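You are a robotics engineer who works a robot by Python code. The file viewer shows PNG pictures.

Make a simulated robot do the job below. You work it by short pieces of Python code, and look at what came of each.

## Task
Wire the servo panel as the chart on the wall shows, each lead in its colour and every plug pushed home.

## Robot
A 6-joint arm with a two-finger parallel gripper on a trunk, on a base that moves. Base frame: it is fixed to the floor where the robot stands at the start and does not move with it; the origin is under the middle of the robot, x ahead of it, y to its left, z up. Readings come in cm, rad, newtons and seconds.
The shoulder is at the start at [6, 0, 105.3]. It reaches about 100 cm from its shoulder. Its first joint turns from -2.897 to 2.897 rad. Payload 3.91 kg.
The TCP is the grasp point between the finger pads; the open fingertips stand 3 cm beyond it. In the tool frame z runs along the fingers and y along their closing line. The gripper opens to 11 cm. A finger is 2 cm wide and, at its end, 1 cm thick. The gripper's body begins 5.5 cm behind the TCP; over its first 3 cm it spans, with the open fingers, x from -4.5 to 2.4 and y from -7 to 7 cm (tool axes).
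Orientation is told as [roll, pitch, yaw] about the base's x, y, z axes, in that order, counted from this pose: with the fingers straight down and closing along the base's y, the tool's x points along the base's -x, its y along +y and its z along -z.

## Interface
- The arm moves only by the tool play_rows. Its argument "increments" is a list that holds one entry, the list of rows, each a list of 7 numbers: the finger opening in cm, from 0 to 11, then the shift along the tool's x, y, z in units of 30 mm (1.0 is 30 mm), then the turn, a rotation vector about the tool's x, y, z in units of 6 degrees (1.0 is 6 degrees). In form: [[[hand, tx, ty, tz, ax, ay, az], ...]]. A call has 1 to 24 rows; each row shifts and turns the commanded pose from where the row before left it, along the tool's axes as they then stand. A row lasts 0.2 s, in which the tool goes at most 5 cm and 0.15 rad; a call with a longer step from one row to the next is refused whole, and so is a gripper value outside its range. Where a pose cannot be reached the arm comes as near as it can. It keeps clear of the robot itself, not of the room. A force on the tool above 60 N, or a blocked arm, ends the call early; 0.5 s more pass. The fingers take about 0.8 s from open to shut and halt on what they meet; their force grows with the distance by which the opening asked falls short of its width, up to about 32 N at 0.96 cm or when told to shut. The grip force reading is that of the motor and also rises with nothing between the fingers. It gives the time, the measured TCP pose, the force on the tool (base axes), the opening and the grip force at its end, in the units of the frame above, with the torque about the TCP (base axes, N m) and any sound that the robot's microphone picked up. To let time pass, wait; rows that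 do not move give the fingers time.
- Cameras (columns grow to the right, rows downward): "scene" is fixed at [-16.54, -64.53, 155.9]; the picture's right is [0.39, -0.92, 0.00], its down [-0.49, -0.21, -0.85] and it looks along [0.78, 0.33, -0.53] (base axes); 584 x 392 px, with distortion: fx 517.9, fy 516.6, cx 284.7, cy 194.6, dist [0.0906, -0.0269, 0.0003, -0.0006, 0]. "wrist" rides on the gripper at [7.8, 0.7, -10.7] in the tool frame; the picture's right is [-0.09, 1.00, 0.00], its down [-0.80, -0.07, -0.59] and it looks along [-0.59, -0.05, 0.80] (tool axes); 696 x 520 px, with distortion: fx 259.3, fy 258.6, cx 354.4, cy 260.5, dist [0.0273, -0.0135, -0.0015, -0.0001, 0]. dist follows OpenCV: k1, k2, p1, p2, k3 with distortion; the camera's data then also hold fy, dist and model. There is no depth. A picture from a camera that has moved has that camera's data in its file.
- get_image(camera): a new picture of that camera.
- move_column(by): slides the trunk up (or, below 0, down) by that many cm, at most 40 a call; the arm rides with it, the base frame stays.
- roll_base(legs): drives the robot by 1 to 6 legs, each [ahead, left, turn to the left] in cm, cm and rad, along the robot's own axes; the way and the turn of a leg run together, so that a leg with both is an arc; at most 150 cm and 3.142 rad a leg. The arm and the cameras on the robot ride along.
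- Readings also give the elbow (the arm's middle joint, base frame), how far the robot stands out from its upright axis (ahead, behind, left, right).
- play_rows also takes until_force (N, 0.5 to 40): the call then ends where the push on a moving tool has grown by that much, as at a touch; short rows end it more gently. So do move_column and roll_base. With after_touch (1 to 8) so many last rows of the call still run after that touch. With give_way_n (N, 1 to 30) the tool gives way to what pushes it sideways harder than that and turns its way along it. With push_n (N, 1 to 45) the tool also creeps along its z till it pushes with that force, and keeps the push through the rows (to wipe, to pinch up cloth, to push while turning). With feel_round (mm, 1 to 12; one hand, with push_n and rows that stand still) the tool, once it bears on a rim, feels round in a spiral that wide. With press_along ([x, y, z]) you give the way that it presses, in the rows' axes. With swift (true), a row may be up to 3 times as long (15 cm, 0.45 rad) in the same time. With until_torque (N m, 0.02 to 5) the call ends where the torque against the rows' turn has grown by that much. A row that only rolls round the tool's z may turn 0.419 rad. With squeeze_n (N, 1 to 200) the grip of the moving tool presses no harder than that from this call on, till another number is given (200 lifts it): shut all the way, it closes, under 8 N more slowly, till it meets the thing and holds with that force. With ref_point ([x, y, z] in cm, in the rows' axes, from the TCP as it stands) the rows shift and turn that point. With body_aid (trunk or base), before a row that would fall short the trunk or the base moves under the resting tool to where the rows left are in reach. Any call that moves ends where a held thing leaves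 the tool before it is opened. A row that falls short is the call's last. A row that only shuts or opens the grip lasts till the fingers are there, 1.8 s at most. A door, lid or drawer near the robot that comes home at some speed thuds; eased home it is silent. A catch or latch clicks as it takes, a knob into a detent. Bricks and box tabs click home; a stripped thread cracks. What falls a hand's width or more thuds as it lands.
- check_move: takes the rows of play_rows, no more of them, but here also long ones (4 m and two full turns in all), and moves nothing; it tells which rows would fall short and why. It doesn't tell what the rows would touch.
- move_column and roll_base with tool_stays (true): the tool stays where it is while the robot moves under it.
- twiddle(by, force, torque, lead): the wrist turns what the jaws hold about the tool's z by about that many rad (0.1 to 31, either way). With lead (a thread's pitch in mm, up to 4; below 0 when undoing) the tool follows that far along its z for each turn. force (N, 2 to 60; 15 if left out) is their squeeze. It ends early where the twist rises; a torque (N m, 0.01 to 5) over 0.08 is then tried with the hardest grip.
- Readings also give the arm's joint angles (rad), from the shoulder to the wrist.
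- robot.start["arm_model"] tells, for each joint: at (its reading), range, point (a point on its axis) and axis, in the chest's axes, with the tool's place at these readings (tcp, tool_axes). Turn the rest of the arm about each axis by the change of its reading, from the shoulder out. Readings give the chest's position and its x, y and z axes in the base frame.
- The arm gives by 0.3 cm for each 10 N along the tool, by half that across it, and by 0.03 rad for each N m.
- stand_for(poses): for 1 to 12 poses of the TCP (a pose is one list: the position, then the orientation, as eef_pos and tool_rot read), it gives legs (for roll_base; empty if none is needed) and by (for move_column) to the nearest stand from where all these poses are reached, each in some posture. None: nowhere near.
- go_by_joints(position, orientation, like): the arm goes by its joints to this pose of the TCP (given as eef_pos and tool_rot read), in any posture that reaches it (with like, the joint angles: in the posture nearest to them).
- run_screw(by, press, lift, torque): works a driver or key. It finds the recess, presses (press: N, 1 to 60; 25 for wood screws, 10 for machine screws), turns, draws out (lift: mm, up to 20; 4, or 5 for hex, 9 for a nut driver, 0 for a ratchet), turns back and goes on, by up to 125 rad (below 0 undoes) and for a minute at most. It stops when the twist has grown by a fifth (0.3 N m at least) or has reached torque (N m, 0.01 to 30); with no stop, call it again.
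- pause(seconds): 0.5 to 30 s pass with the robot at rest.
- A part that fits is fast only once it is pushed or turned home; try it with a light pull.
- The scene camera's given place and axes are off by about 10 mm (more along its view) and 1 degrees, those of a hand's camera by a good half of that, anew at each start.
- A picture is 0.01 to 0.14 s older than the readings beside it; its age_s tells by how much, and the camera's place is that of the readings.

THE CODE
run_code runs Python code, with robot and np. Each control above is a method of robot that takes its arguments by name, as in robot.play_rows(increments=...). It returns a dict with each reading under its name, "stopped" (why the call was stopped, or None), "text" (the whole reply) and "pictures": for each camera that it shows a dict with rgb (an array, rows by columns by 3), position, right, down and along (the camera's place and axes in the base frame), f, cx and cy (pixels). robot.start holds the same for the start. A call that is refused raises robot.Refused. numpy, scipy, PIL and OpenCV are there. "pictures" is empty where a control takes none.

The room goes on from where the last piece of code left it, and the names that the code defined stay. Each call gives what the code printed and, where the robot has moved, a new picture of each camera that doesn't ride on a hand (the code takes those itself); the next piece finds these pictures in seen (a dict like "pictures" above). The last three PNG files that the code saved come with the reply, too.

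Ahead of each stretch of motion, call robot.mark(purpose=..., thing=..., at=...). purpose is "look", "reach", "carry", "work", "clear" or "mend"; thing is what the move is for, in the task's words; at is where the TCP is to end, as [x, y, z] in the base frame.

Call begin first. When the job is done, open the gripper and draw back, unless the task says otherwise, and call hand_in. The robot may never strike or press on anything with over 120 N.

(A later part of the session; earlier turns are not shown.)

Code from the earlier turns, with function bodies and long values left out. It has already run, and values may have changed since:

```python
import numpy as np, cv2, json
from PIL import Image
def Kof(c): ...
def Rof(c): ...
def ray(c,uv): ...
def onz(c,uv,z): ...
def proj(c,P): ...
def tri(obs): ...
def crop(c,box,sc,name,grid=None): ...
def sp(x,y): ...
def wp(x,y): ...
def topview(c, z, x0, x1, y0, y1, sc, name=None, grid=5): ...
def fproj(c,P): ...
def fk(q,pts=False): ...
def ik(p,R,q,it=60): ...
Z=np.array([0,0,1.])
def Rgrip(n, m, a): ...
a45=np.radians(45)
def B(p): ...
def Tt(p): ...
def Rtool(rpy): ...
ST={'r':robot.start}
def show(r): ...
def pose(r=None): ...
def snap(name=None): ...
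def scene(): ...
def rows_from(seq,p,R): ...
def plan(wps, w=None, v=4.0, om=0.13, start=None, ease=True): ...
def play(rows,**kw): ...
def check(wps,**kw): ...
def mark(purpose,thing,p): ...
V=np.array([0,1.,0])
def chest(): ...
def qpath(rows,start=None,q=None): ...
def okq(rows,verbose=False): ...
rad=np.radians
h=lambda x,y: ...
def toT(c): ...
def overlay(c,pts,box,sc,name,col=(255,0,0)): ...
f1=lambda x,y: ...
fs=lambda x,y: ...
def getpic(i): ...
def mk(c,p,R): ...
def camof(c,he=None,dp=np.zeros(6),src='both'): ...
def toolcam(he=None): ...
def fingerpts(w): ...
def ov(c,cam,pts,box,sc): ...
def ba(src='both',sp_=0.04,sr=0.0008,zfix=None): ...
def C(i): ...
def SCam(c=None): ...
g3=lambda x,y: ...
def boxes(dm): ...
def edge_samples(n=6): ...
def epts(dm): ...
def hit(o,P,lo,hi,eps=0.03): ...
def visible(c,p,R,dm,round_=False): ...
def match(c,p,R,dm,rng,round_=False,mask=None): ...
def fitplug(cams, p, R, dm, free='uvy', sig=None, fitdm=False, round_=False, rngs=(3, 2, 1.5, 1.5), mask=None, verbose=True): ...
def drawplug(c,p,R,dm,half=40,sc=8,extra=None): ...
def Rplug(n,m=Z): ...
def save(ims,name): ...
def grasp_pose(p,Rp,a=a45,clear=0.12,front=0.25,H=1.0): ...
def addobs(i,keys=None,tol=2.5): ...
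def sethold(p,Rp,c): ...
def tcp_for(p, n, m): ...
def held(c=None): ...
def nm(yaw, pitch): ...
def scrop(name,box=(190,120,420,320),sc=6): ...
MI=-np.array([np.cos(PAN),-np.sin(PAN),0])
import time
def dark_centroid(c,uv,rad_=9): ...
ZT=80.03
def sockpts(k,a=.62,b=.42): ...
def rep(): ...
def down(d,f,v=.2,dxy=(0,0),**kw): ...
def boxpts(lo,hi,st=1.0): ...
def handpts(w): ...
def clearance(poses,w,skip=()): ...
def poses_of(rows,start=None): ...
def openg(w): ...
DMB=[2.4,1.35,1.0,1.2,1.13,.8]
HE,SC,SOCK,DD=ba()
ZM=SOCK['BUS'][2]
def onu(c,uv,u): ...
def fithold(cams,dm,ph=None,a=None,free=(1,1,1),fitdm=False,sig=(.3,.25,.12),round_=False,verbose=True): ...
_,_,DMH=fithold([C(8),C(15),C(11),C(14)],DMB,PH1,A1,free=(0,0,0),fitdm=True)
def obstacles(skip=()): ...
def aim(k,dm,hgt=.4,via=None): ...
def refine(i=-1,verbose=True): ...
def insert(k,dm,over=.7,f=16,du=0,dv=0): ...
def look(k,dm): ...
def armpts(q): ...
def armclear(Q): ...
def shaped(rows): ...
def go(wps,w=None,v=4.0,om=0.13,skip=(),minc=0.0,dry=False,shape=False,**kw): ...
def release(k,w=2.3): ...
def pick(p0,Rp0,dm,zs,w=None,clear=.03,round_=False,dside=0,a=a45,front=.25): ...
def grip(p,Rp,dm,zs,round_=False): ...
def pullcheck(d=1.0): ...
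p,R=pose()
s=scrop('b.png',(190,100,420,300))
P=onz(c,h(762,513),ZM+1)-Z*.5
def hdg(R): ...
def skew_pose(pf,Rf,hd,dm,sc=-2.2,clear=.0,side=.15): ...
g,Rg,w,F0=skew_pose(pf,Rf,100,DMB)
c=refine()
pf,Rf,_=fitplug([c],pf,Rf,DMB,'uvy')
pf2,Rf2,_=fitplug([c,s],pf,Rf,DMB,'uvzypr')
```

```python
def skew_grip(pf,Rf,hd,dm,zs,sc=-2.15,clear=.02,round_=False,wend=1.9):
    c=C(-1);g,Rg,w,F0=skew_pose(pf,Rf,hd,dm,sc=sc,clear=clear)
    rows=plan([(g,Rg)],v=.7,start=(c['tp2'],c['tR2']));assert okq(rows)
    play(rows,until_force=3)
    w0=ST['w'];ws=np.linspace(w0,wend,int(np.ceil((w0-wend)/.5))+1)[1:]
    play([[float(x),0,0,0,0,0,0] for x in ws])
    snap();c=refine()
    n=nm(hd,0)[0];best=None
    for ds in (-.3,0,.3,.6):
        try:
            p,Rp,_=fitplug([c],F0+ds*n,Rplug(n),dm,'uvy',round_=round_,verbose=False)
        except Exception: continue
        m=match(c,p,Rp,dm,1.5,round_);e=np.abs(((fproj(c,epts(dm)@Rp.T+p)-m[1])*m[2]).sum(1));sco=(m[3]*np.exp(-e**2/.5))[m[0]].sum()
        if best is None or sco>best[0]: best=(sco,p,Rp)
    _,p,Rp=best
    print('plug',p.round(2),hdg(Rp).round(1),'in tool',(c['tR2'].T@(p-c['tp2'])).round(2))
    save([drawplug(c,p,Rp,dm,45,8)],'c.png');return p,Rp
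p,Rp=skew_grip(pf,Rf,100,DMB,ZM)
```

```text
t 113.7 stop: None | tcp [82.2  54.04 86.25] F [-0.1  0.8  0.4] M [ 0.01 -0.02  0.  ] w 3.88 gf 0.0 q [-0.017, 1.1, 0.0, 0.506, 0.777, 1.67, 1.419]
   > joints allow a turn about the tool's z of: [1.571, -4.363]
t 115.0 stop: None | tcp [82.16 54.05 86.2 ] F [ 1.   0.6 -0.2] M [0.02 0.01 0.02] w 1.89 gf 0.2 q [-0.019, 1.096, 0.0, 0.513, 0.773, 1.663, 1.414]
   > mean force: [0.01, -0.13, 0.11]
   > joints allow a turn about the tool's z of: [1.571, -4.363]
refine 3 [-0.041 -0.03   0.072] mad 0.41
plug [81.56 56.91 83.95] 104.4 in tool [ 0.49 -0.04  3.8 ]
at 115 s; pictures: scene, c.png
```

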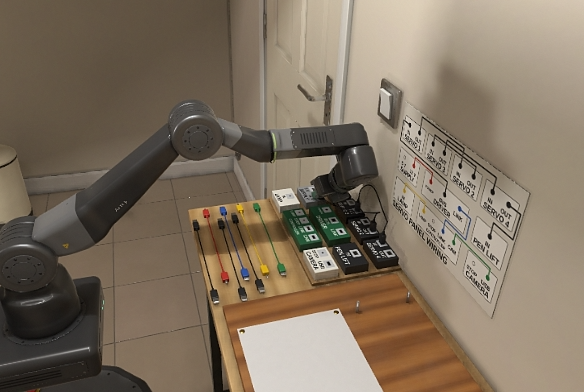

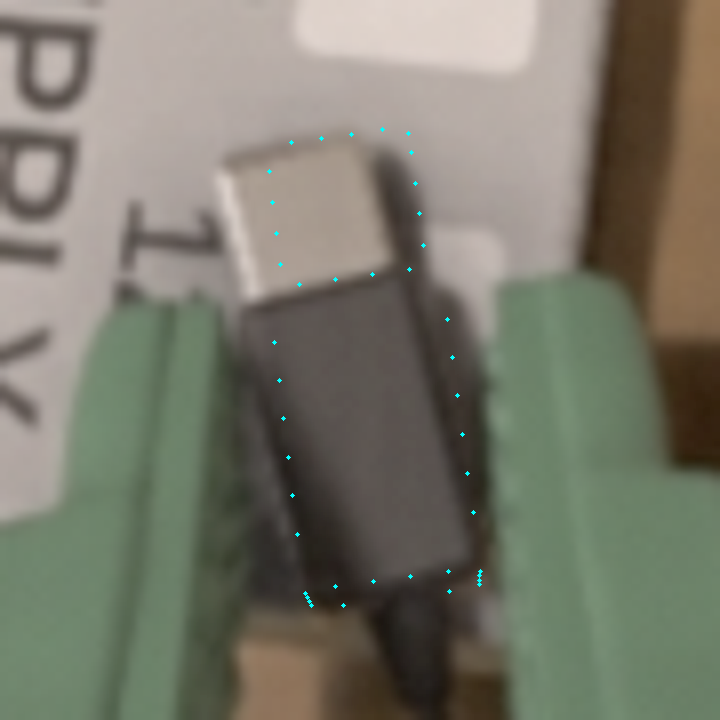

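```python
play([[1.5,0,0,0,0,0,0]])
grip(p+.1*Rp[:,0],Rp,DMB,ZM)
```

```text
t 115.8 stop: None | tcp [82.05 53.8  86.27] F [-0.1  1.  -0.6] M [-0.01  0.01  0.02] w 1.52 gf 0.4 q [-0.017, 1.096, 0.0, 0.515, 0.773, 1.665, 1.414]
   > mean force: [0.07, -0.2, 0.09]
   > joints allow a turn about the tool's z of: [1.571, -4.363]
t 116.3 stop: None | tcp [82.13 53.94 86.4 ] F [-0.1  0.6 -0.1] M [-0.01 -0.    0.02] w 1.37 gf 26.0 q [-0.019, 1.1, 0.0, 0.506, 0.773, 1.669, 1.417]
   > mean force: [0.01, -0.01, -0.26]
   > joints allow a turn about the tool's z of: [1.571, -4.363]
refine 3 [ 0.015 -0.019  0.004] mad 0.22
plug [81.62 57.04 83.95] nose [-0.178  0.984  0.   ] wide [-0.984 -0.178  0.   ] n 46 mad 0.25 sd [0.008 0.011] 
hold [0.59 0.02 3.96] 45.1
at 116 s; pictures: scene, b.png
```

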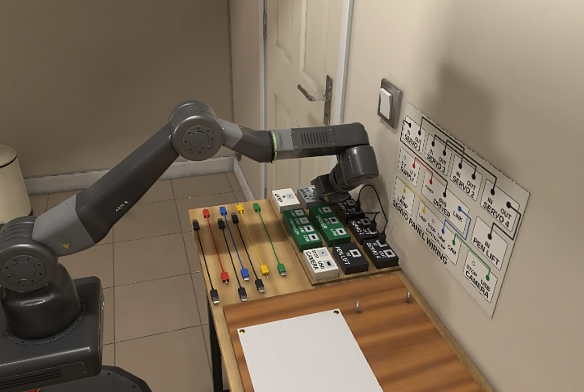

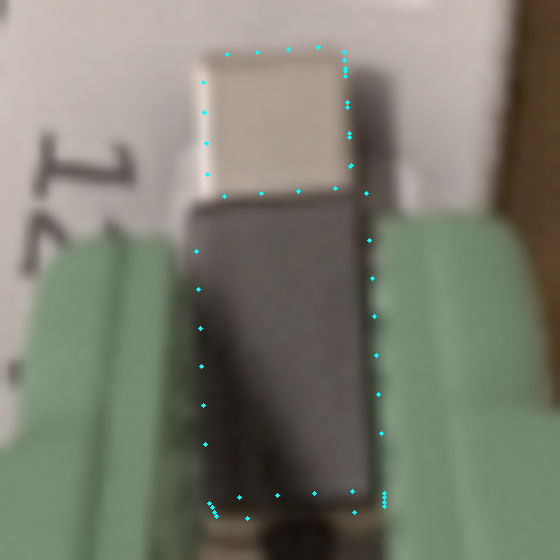

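```python
k='S3I'
mark('carry','black plug to SERVO 3 IN',tcp_for(SOCK[k]+[0,0,1.7],-Z,MI)[0])
wps=[tcp_for((80.3,56,86.3),*nm(99,8)),tcp_for((81,52.5,89),*nm(132,52)),tcp_for(SOCK[k]+[-4.5,0,4.6],*nm(170,83)),tcp_for(SOCK[k]+[-1.2,0,3.4],-Z,MI)]
go(wps,v=3,minc=0.0)
c=snap('a.png');s=scrop('b.png',(280,150,420,280),9)
ph,a,_=fithold([C(-1)],DMH,sig=(.2,.1,.04))
```

```text
rows 18 min elbow 0.54 wrist 0.39 1.66 clear [(1.38, 0, ('forearm', 'switch')), (1.47, 0, ('finger', 'sup'))]
t 120.4 stop: None | tcp [85.57 51.26 89.81] F [-0.8  0.1 -0.1] M [-0.02  0.03 -0.03] w 1.36 gf 25.5 q [-0.237, 0.778, 0.0, 1.234, -0.433, 0.389, 0.559]
   > joints allow a turn about the tool's z of: [2.443, -3.491]
hold fit: along,up,pitch,side [-0.07   0.112 -0.036 -0.005] sd [0.025 0.069 0.017 0.005] mad 0.12 n 53
at 120 s; pictures: scene, a.png, b.png
```

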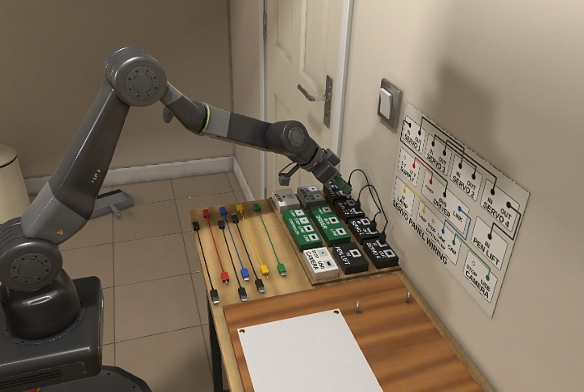

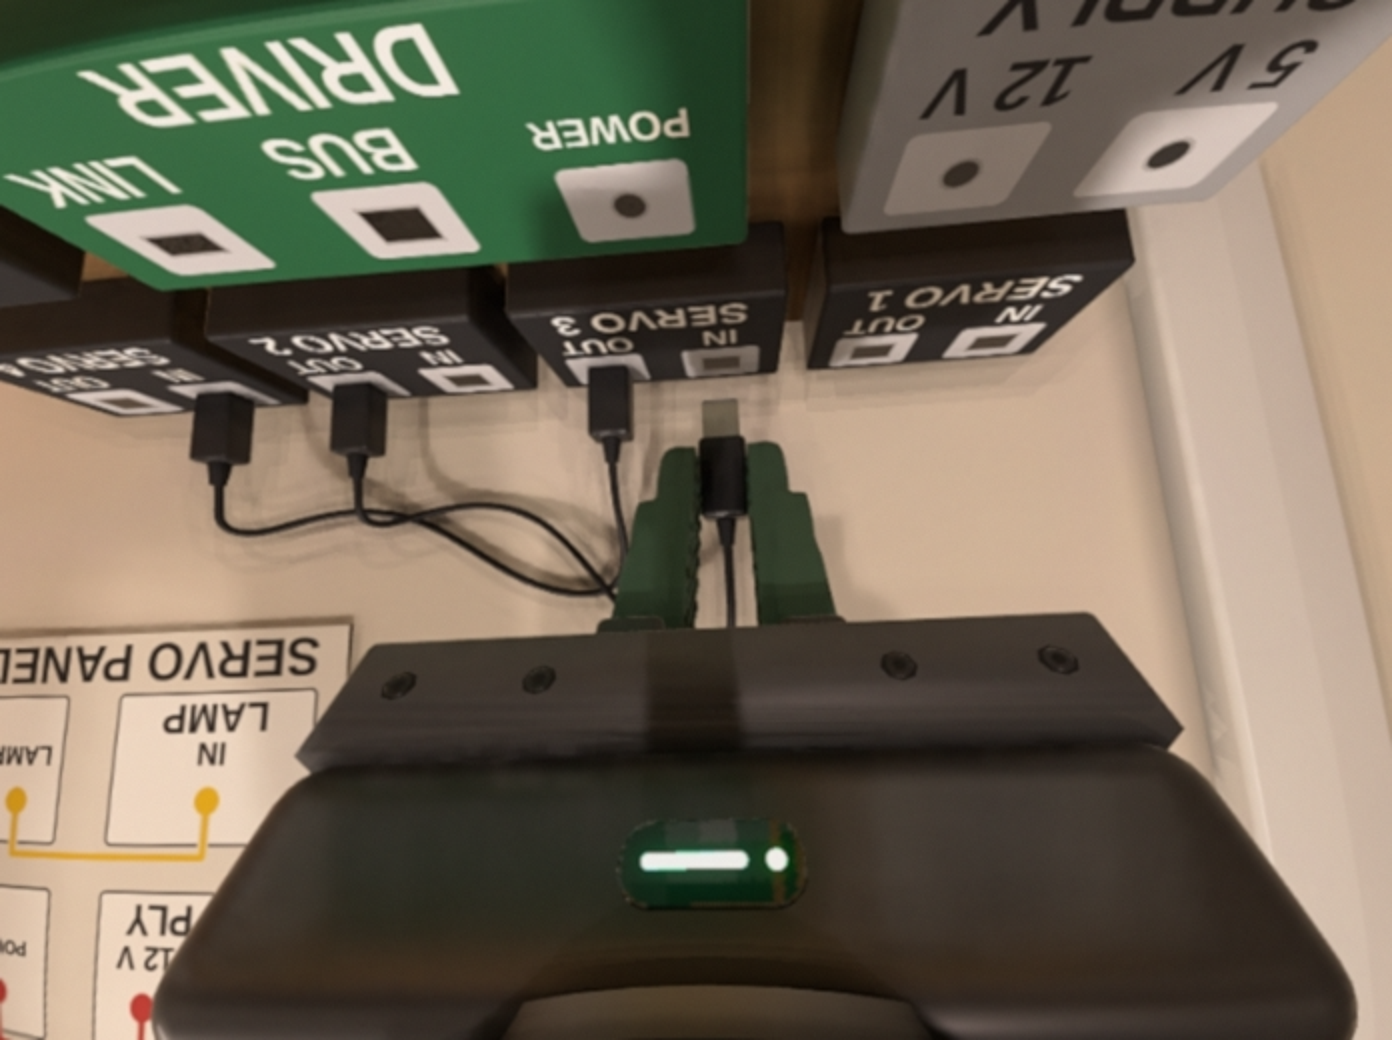

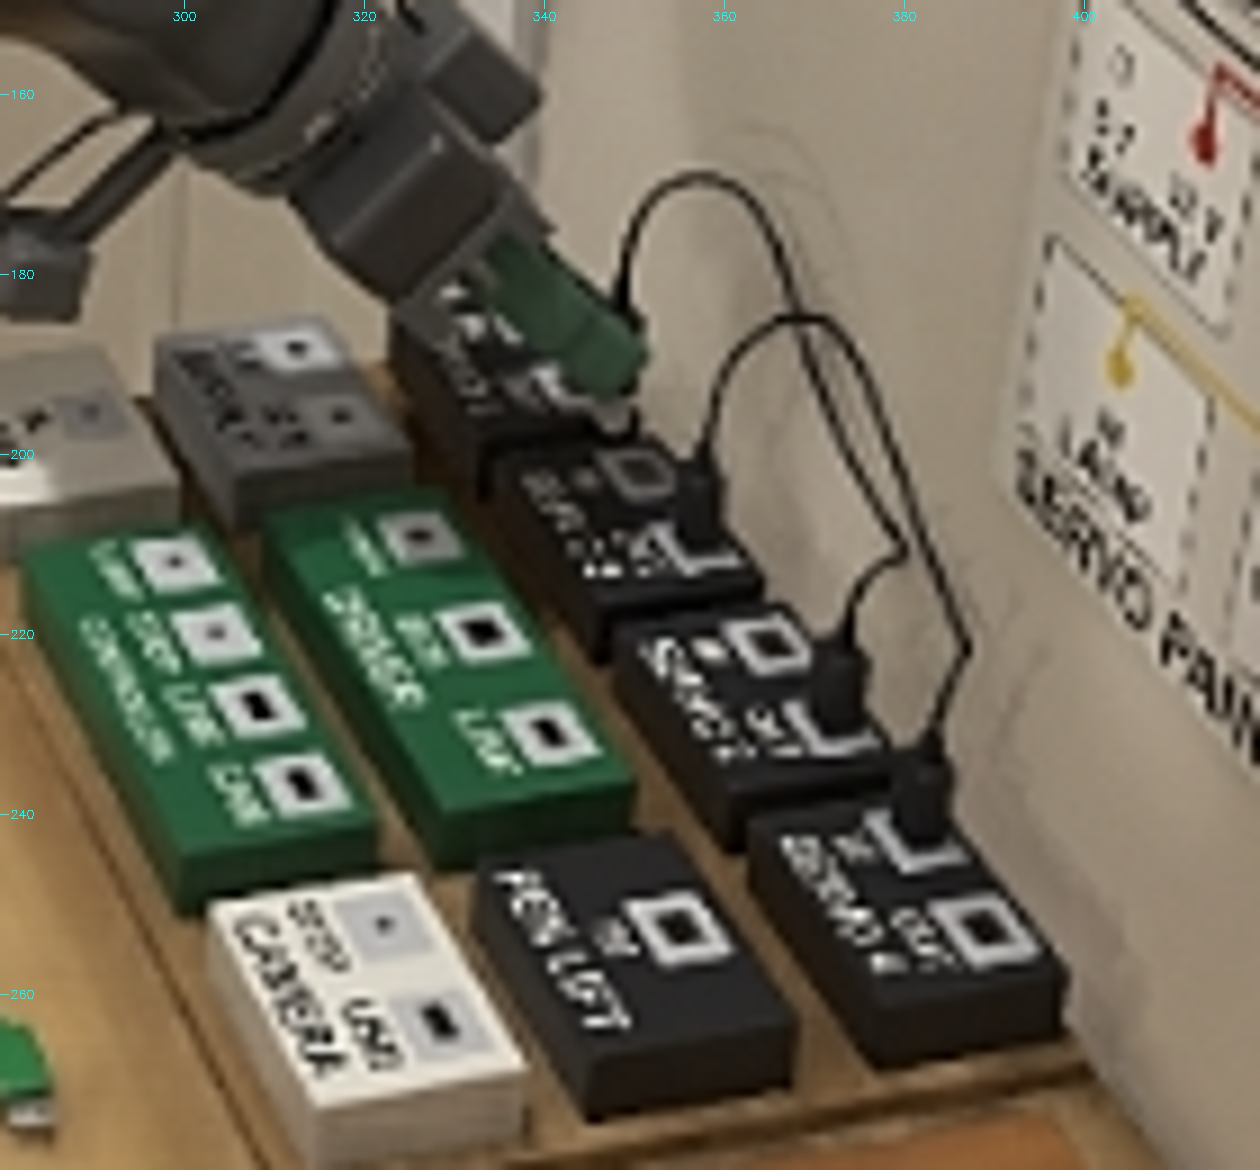

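```python
ST['ph']=np.array([ph[0],0,ph[2]]);ST['a']=(a+ST['a'])/2
aim(k,DMH)
r=insert(k,DMH);look(k,DMH)
```

```text
rows 3 min elbow 1.18 wrist 0.39 0.4 clear [(1.47, 2, ('finger', 'plug S3O'))]
t 121.3 stop: None | tcp [86.95 51.15 88.39] F [-0.9 -0.5 -0.9] M [0.   0.   0.01] w 1.36 gf 25.8 q [-0.23, 0.824, 0.0, 1.185, -0.391, 0.393, 0.522]
   > joints allow a turn about the tool's z of: [2.443, -3.491]
aim error [ 0.04 -0.05  1.78] nose [ 0.007  0.006 -1.   ]
refine 7 [ 0.009 -0.048 -0.01 ] mad 0.22
error [ 0.05 -0.09  1.77]
t 124.1 stop: None | tcp [86.86 51.21 86.58] F [-3.1  0.9 12.2] M [ 0.   -0.18 -0.01] w 1.36 gf 26.6 q [-0.229, 0.846, 0.0, 1.22, -0.461, 0.33, 0.593]
   > joints allow a turn about the tool's z of: [2.443, -3.665]
   > heard: snap
   plug face [89.13 51.23 83.44] above socket -0.01 nose [ 0.016  0.006 -1.   ]
at 124 s; pictures: scene, c.png
```

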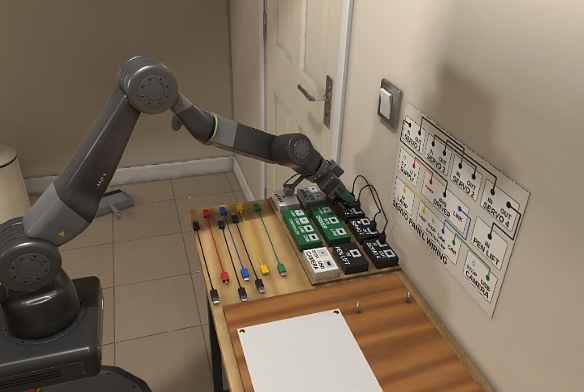

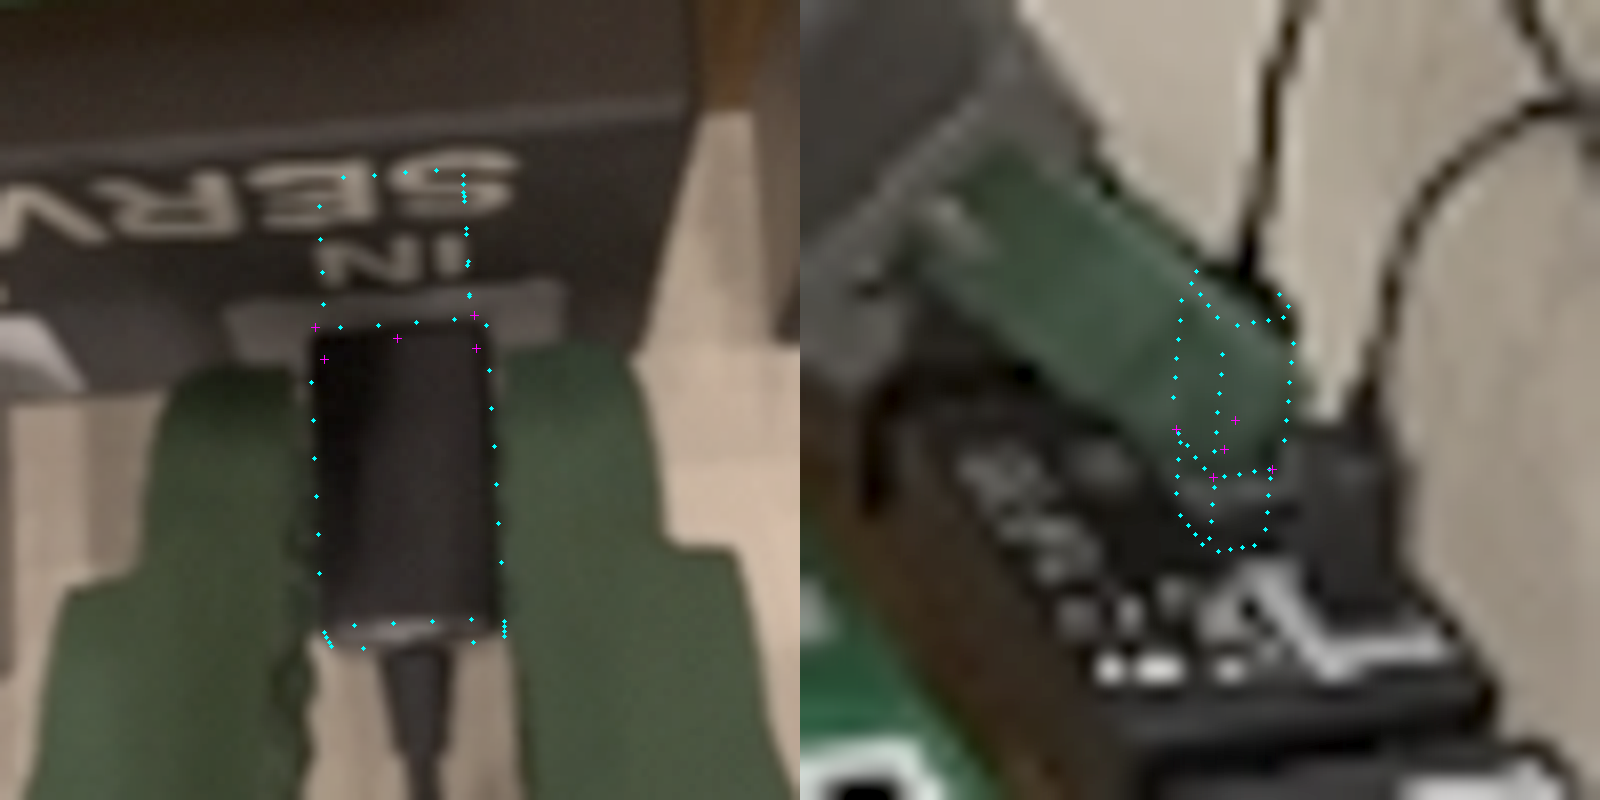

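```python
r=pullcheck(1.05)
release('S3I')
p,R=pose()
p3=np.array([58.7,28.1,ZT+.5]);R3=Rplug(-V)
g,Rg=grasp_pose(p3,R3,clear=0.03)
mark('reach','third black lead',g)
go([(p-4*R[:,2],R),((70,42,91),Rgrip(*nm(-135,45),a45)),(g+[0,.6,3.2],Rg)],w=2.1,minc=.5,skip=['S3I'])
c=snap('a.png')
p,Rp=pick(p3,R3,DMB,ZT,clear=0)
```

```text
t 125.0 stop: None | tcp [86.93 51.24 86.64] F [-1.9 -0.9 -5.5] M [-0.04  0.17 -0.03] w 1.36 gf 25.8 q [-0.232, 0.845, 0.0, 1.201, -0.421, 0.368, 0.555]
   > mean force: [-2.23, 0.83, -4.5]
   > joints allow a turn about the tool's z of: [2.443, -3.491]
   plug face [89.15 51.25 83.46] above socket 0.01 nose [-0.001  0.004 -1.   ]
t 126.7 stop: None | tcp [86.98 51.26 86.74] F [ 0.8  0.5 -0.8] M [0.02 0.01 0.02] w 2.28 gf 0.1 q [-0.232, 0.845, 0.0, 1.197, -0.417, 0.372, 0.552]
   > mean force: [-0.04, -0.15, -0.65]
   > joints allow a turn about the tool's z of: [2.443, -3.491]
rows 19 min elbow 1.13 wrist 0.39 1.35 clear [(1.19, 0, ('finger', 'plug S3O'))]
t 130.9 stop: None | tcp [58.77 31.84 86.07] F [-0.8 -0.1 -0.5] M [-0.   -0.04  0.03] w 2.09 gf 0.1 q [-0.152, 0.597, 0.0, 1.761, -0.894, 1.117, -0.878]
   > joints allow a turn about the tool's z of: [3.84, -2.094]
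refine 3 [ 0.051 -0.003  0.035] mad 0.15
plug [58.7  28.1  80.53] nose [-0.011 -1.     0.   ] wide [ 1.    -0.011  0.   ] n 60 mad 0.35 sd [0.011 0.014 0.006] 
t 132.6 stop: None | tcp [58.64 31.19 82.82] F [0.2 0.5 0.2] M [ 0.05 -0.   -0.04] w 2.09 gf 0.0 q [-0.136, 0.663, 0.0, 1.782, -0.932, 1.072, -0.813]
   > joints allow a turn about the tool's z of: [3.84, -2.094]
plug [58.6  28.07 80.53] nose [-0.013 -1.     0.   ] wide [ 1.    -0.013  0.   ] n 50 mad 0.26 sd [0.008 0.011 0.005] 
in tool [ 0.55 -0.02  3.88]
at 133 s; pictures: scene, a.png, c.png
```

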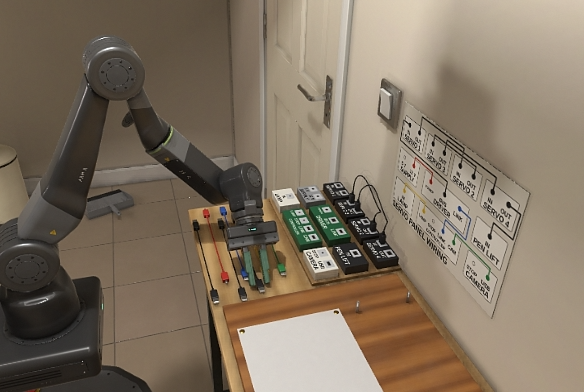

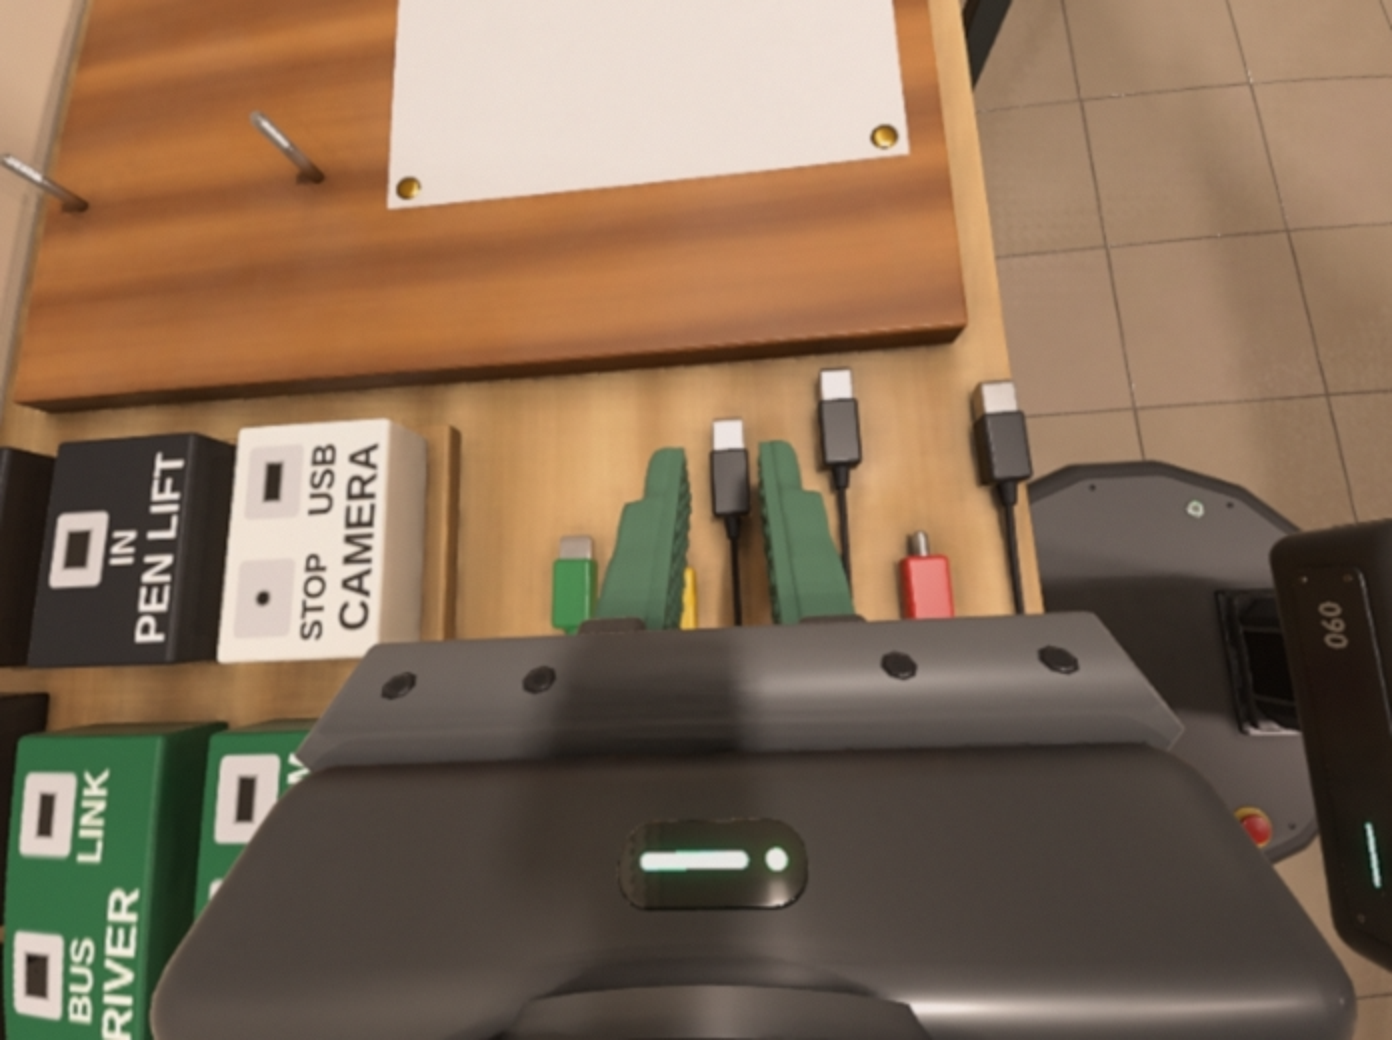

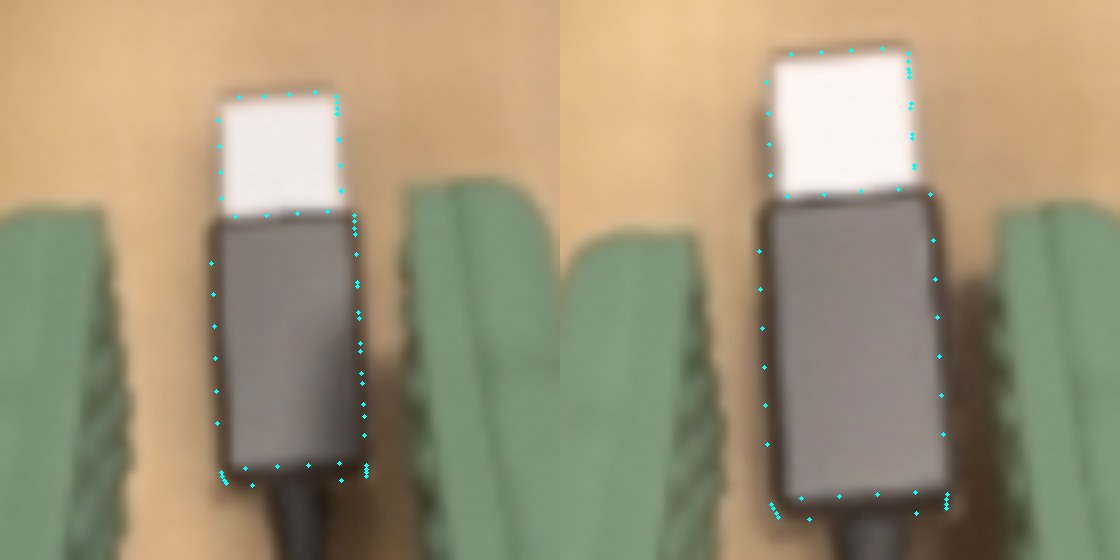

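```python
grip(p,Rp,DMB,ZT)
end=tcp_for((79.6,56.9,104.9),*nm(-98,70))
mark('carry','third black lead',end[0])
wps=[tcp_for((58.7,29.5,85.5),*nm(-90,8)),tcp_for((58.7,35,92.5),*nm(-90,30)),tcp_for((58.7,44,97.5),*nm(-90,52)),tcp_for((58.7,52.3,99.8),*nm(-91,68)),tcp_for((58.9,53.7,102.5),*nm(-92,70))]
go(wps,v=2.6,om=.12,minc=.5)
go([tcp_for((64,54.5,105),*nm(-93,70)),end],v=1.8,om=.1,shape=True,minc=1)
def watch(n=4,box=(330,55,430,145)):
    ims=[]
    for i in range(n):
        snap();c=C(-1);s=SCam(scene());time.sleep(.12)
        crop(c,box,4,'t.png',20);a1=np.array(Image.open('t.png'));crop(s,(285,155,335,205),8,'t.png',10)
        ims.append(np.vstack([a1,np.array(Image.open('t.png'))]))
    import os;os.remove('t.png');save(ims,'a.png');return c,s
c,s=watch()
```

```text
t 133.6 stop: None | tcp [58.63 31.19 82.87] F [1.  1.1 2.2] M [ 0.02 -0.03  0.01] w 1.39 gf 32.2 q [-0.134, 0.66, 0.0, 1.782, -0.925, 1.066, -0.819]
   > mean force: [0.05, -0.01, 0.43]
   > joints allow a turn about the tool's z of: [3.84, -2.094]
plug [58.62 28.07 80.53] nose [-0.01 -1.    0.  ] wide [ 1.   -0.01  0.  ] n 51 mad 0.27 sd [0.008 0.01 ] 
hold [ 0.55 -0.04  3.93] 45.1
rows 15 min elbow 1.18 wrist 1.07 1.56 clear [(1.2, 0, ('finger', 'table'))]
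t 137.0 stop: None | tcp [ 58.77  52.59 106.3 ] F [-0.6 -0.6 -0.4] M [-0.03 -0.04  0.01] w 1.39 gf 32.0 q [-0.14, 0.319, 0.0, 1.183, 0.428, 1.567, -1.393]
   > joints allow a turn about the tool's z of: [4.363, -1.571]
rows 16 min elbow 0.3 wrist 1.56 1.83 clear []
t 141.2 stop: None | tcp [ 79.7   55.84 108.65] F [-0.  -1.1  0. ] M [0.03 0.03 0.04] w 1.39 gf 31.5 q [-0.148, 0.852, 0.0, 0.305, 0.443, 1.826, -1.147]
   > joints allow a turn about the tool's z of: [4.014, -1.745]
at 144 s; pictures: scene, b.png, a.png
```

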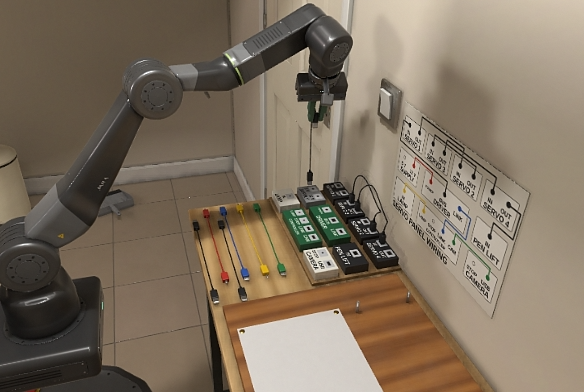

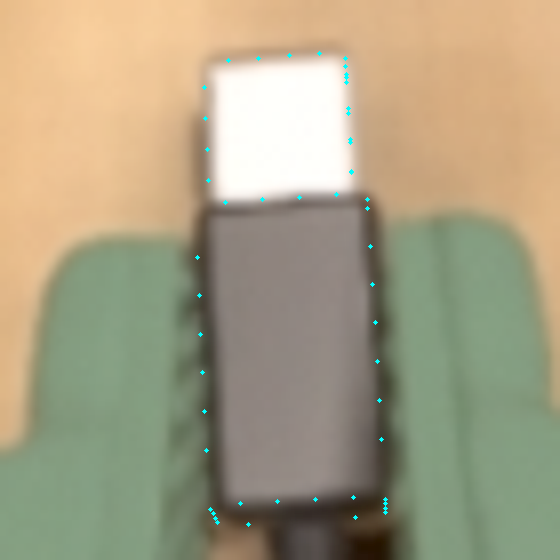

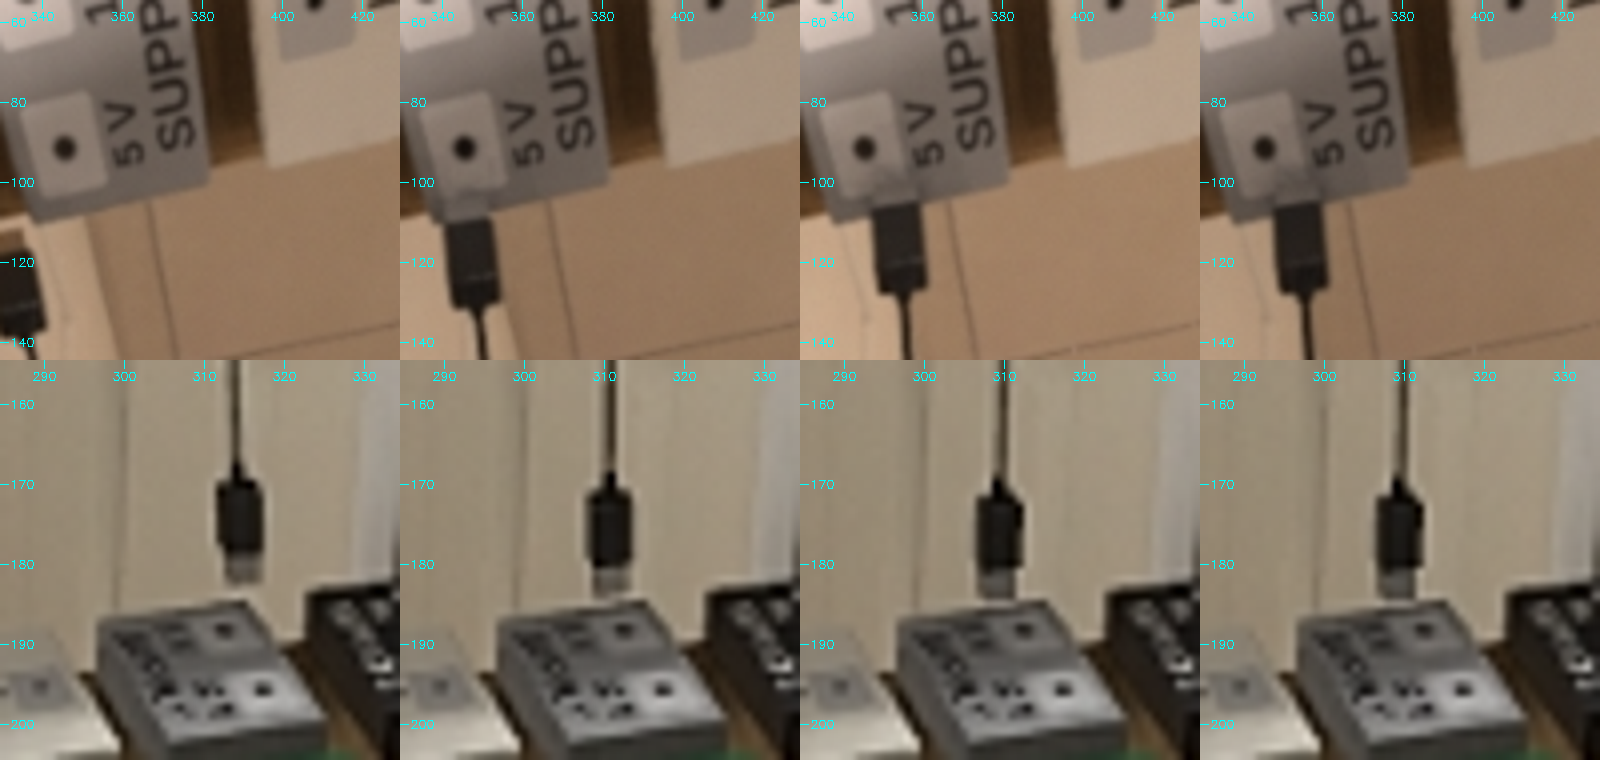

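```python
for a_,b_ in (((332,117),(314.7,178.3)),((346.3,108.8),(310.6,180.2)),((353,105),(309,180.6))): print(tri([(c,a_),(s,b_)])[0].round(2))
r=robot.pause(seconds=1.5);ST['r']=r
c,s=watch()
```

```text
[83.23 61.98 85.5 ]
[81.57 61.37 85.48]
[80.81 60.93 85.74]
at 146 s; pictures: scene, a.png
```

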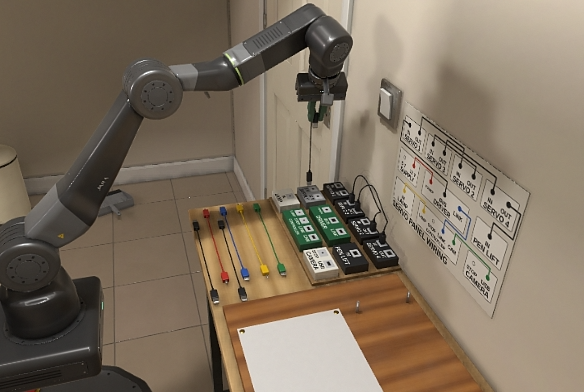

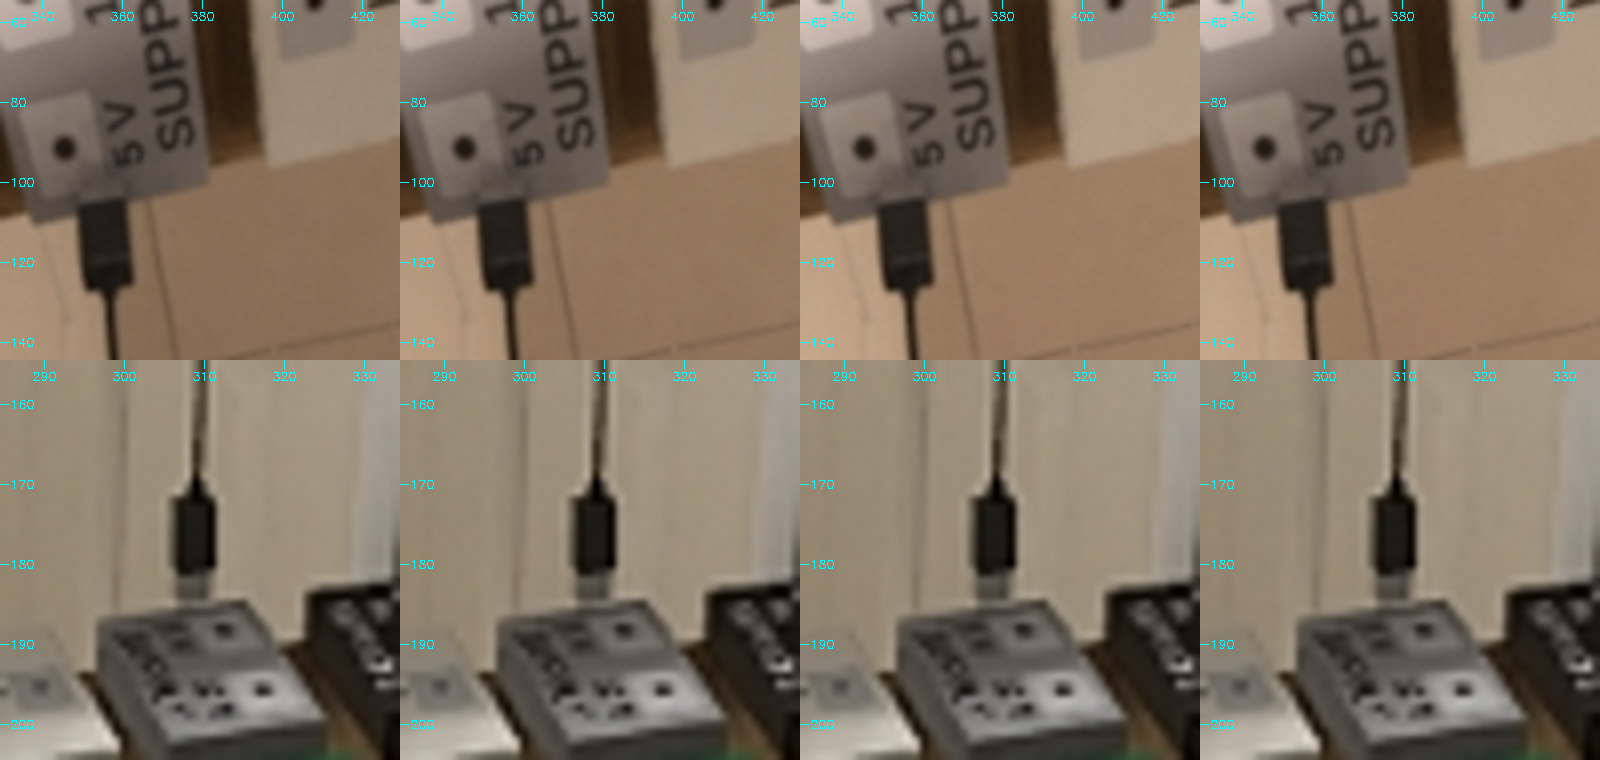

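```python
k='S2I'
mark('carry','black plug to SERVO 2 IN',tcp_for(SOCK[k]+[0,0,1.7],-Z,MI)[0])
wps=[tcp_for((79.1,56.9,103.6),*nm(-98,70)),tcp_for((79.3,51.8,101.0),*nm(-100,70)),tcp_for((79.6,46.6,96.6),*nm(-112,72)),tcp_for((80.7,43.4,91.8),*nm(-145,80)),tcp_for(SOCK[k]+[-4,0,5],*nm(-174,88)),tcp_for(SOCK[k]+[-1.2,0,3.4],-Z,MI)]
go(wps,v=1.7,om=.11,minc=.5)
c=snap('a.png');s=scrop('b.png',(280,150,420,280),9)
ph,a,_=fithold([C(-1)],DMH,sig=(.2,.1,.03))
```

```text
rows 22 min elbow 0.37 wrist 0.38 1.79 clear []
t 150.7 stop: None | tcp [85.56 41.95 90.31] F [-0.5  0.  -0.3] M [-0.01 -0.01  0.  ] w 1.39 gf 32.0 q [-0.089, 0.759, 0.0, 1.208, -0.15, 0.389, 0.187]
   > joints allow a turn about the tool's z of: [2.793, -3.142]
hold fit: along,up,pitch,side [ 0.005  0.036 -0.019 -0.018] sd [0.021 0.058 0.016 0.005] mad 0.03 n 53
at 153 s; pictures: scene, a.png, b.png
```

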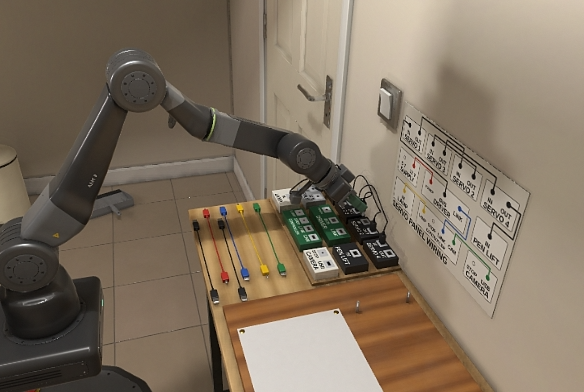

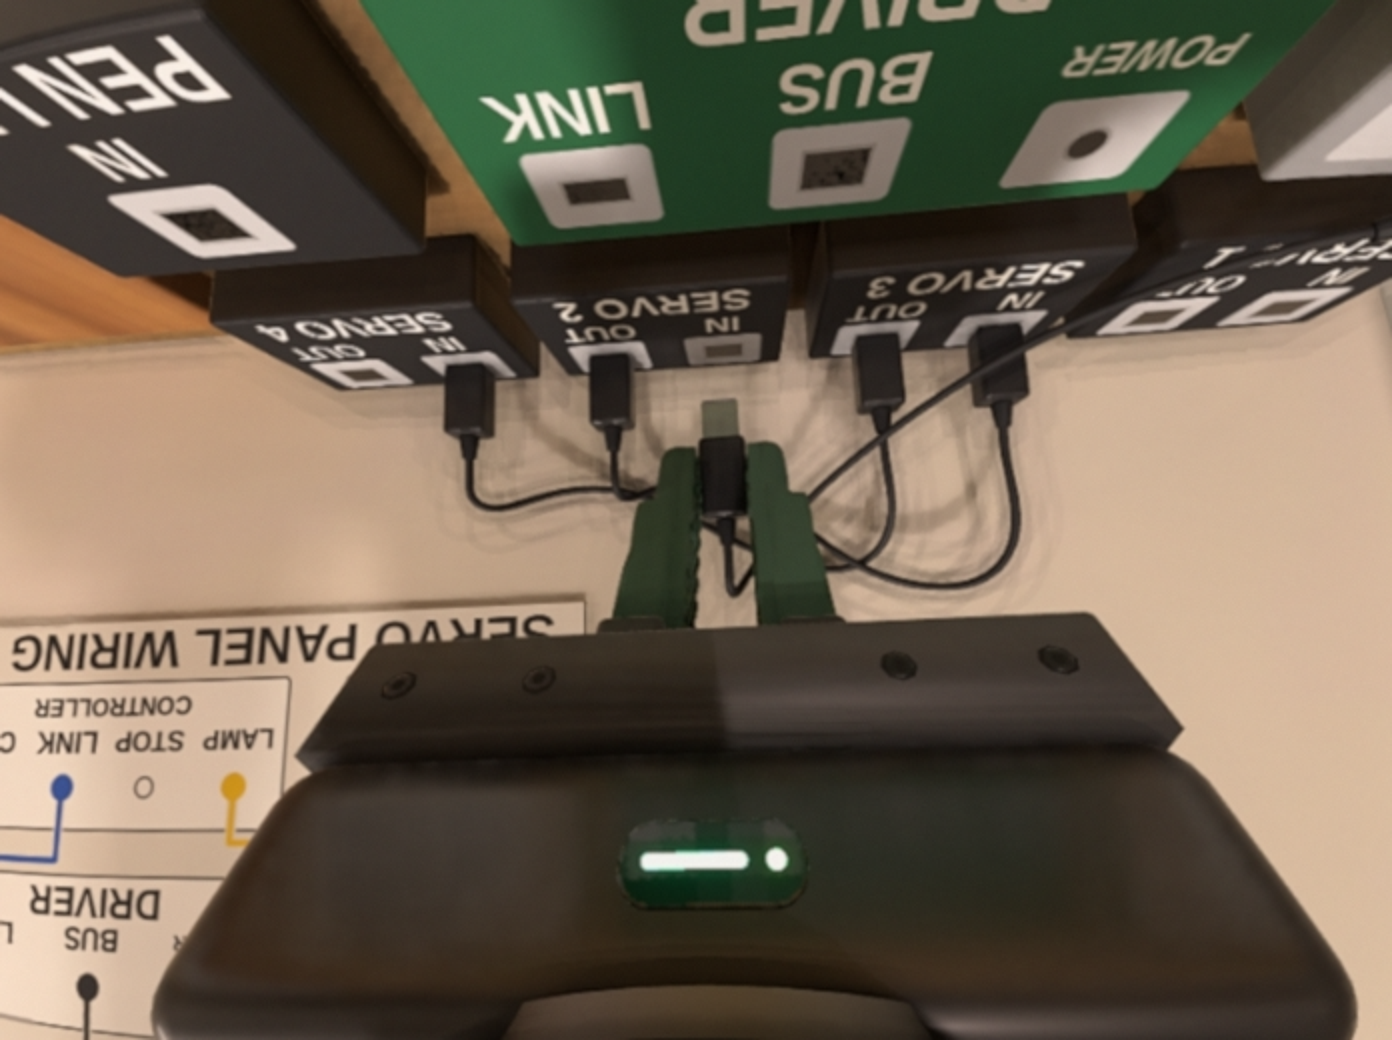

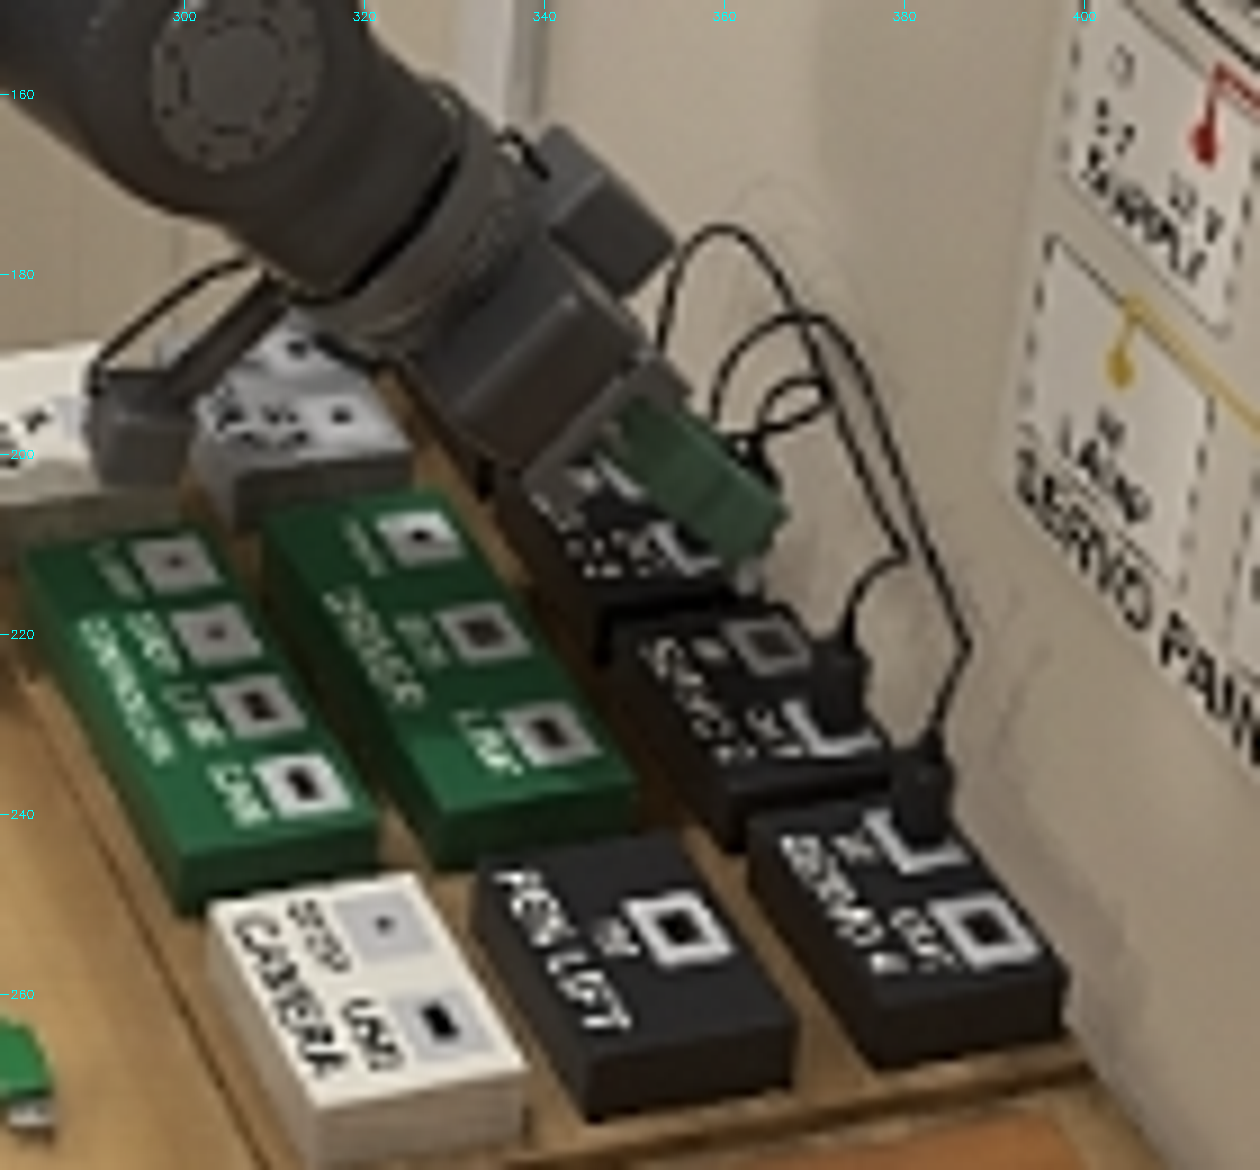

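```python
ST['ph']=np.array([ph[0],0,ph[2]]);ST['a']=rad(44.8)
aim(k,DMH)
r=insert(k,DMH);look(k,DMH)
if 'snap' in r['text']:
    r=pullcheck(1.0);release(k)
    p,R=pose()
    pf=np.array([81.0,60.3,ZM+.5]);Rf=Rplug(nm(128,0)[0])
    g,Rg,w,F0=skew_pose(pf,Rf,100,DMB)
    mark('reach','free plug of the third black lead',g)
    go([(p-4.5*R[:,2],R),((78.5,51,94),Rgrip(*nm(138,52),a45)),(g+[0,-.8,2.6],Rg)],w=4.2,minc=.5,skip=[k])
    c=snap('a.png');s=scrop('b.png',(280,150,420,280),7)
```

```text
rows 3 min elbow 1.18 wrist 0.38 0.39 clear [(1.43, 1, ('finger', 'plug S2O'))]
t 154.2 stop: None | tcp [86.6  41.97 87.99] F [0.3 0.2 0. ] M [-0.04 -0.03 -0.01] w 1.39 gf 32.0 q [-0.089, 0.808, 0.0, 1.183, -0.147, 0.372, 0.185]
   > joints allow a turn about the tool's z of: [2.793, -3.142]
aim error [-0.15 -0.13  1.36] nose [-0.002 -0.003 -1.   ]
refine 2 [0.027 0.018 0.025] mad 0.12
error [-0.12 -0.11  1.38]
t 156.6 stop: None | tcp [86.8  42.01 86.61] F [-0.5 -1.3  9.9] M [-0.01 -0.18  0.02] w 1.39 gf 32.3 q [-0.089, 0.831, 0.0, 1.197, -0.171, 0.328, 0.216]
   > joints allow a turn about the tool's z of: [2.793, -3.142]
   > heard: snap
   plug face [89.18 42.   83.45] above socket -0.0 nose [ 0.008 -0.    -1.   ]
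t 159.4 stop: None | tcp [86.85 42.01 86.65] F [ 3.3 -1.  -7.8] M [-0.06 -0.02 -0.01] w 1.39 gf 32.3 q [-0.091, 0.827, 0.0, 1.19, -0.164, 0.349, 0.209]
   > mean force: [0.75, -2.77, -5.03]
   > joints allow a turn about the tool's z of: [2.793, -3.142]
   plug face [89.18 42.   83.45] above socket 0.0 nose [-0.006  0.001 -1.   ]
t 161.2 stop: None | tcp [86.84 42.16 86.69] F [0.6 0.8 0.1] M [-0.01  0.02 -0.01] w 2.26 gf 0.0 q [-0.091, 0.829, 0.0, 1.19, -0.164, 0.347, 0.209]
   > mean force: [-0.36, -0.36, -0.61]
   > joints allow a turn about the tool's z of: [2.793, -3.142]
rows 19 min elbow 0.52 wrist 0.35 1.68 clear [(0.45, 0, ('finger', 'plug S2O')), (0.94, 18, ('forearm', 'switch')), (1.18, 0, ('finger', 'plug S3O'))]
Traceback (most recent call last):
  File "code61", line 11, in <module>
    go([(p-4.5*R[:,2],R),((78.5,51,94),Rgrip(*nm(138,52),a45)),(g+[0,-.8,2.6],Rg)],w=4.2,minc=.5,skip=[k])
    ~~^^^^^^^^^^^^^^^^^^^^^^^^^^^^^^^^^^^^^^^^^^^^^^^^^^^^^^^^^^^^^^^^^^^^^^^^^^^^^^^^^^^^^^^^^^^^^^^^^^^^
  File "code44", line 29, in go
    if cl[0][0]<minc: raise RuntimeError('too close')
                      ^^^^^^^^^^^^^^^^^^^^^^^^^^^^^^^
RuntimeError: too close
at 162 s; pictures: scene, c.png
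```

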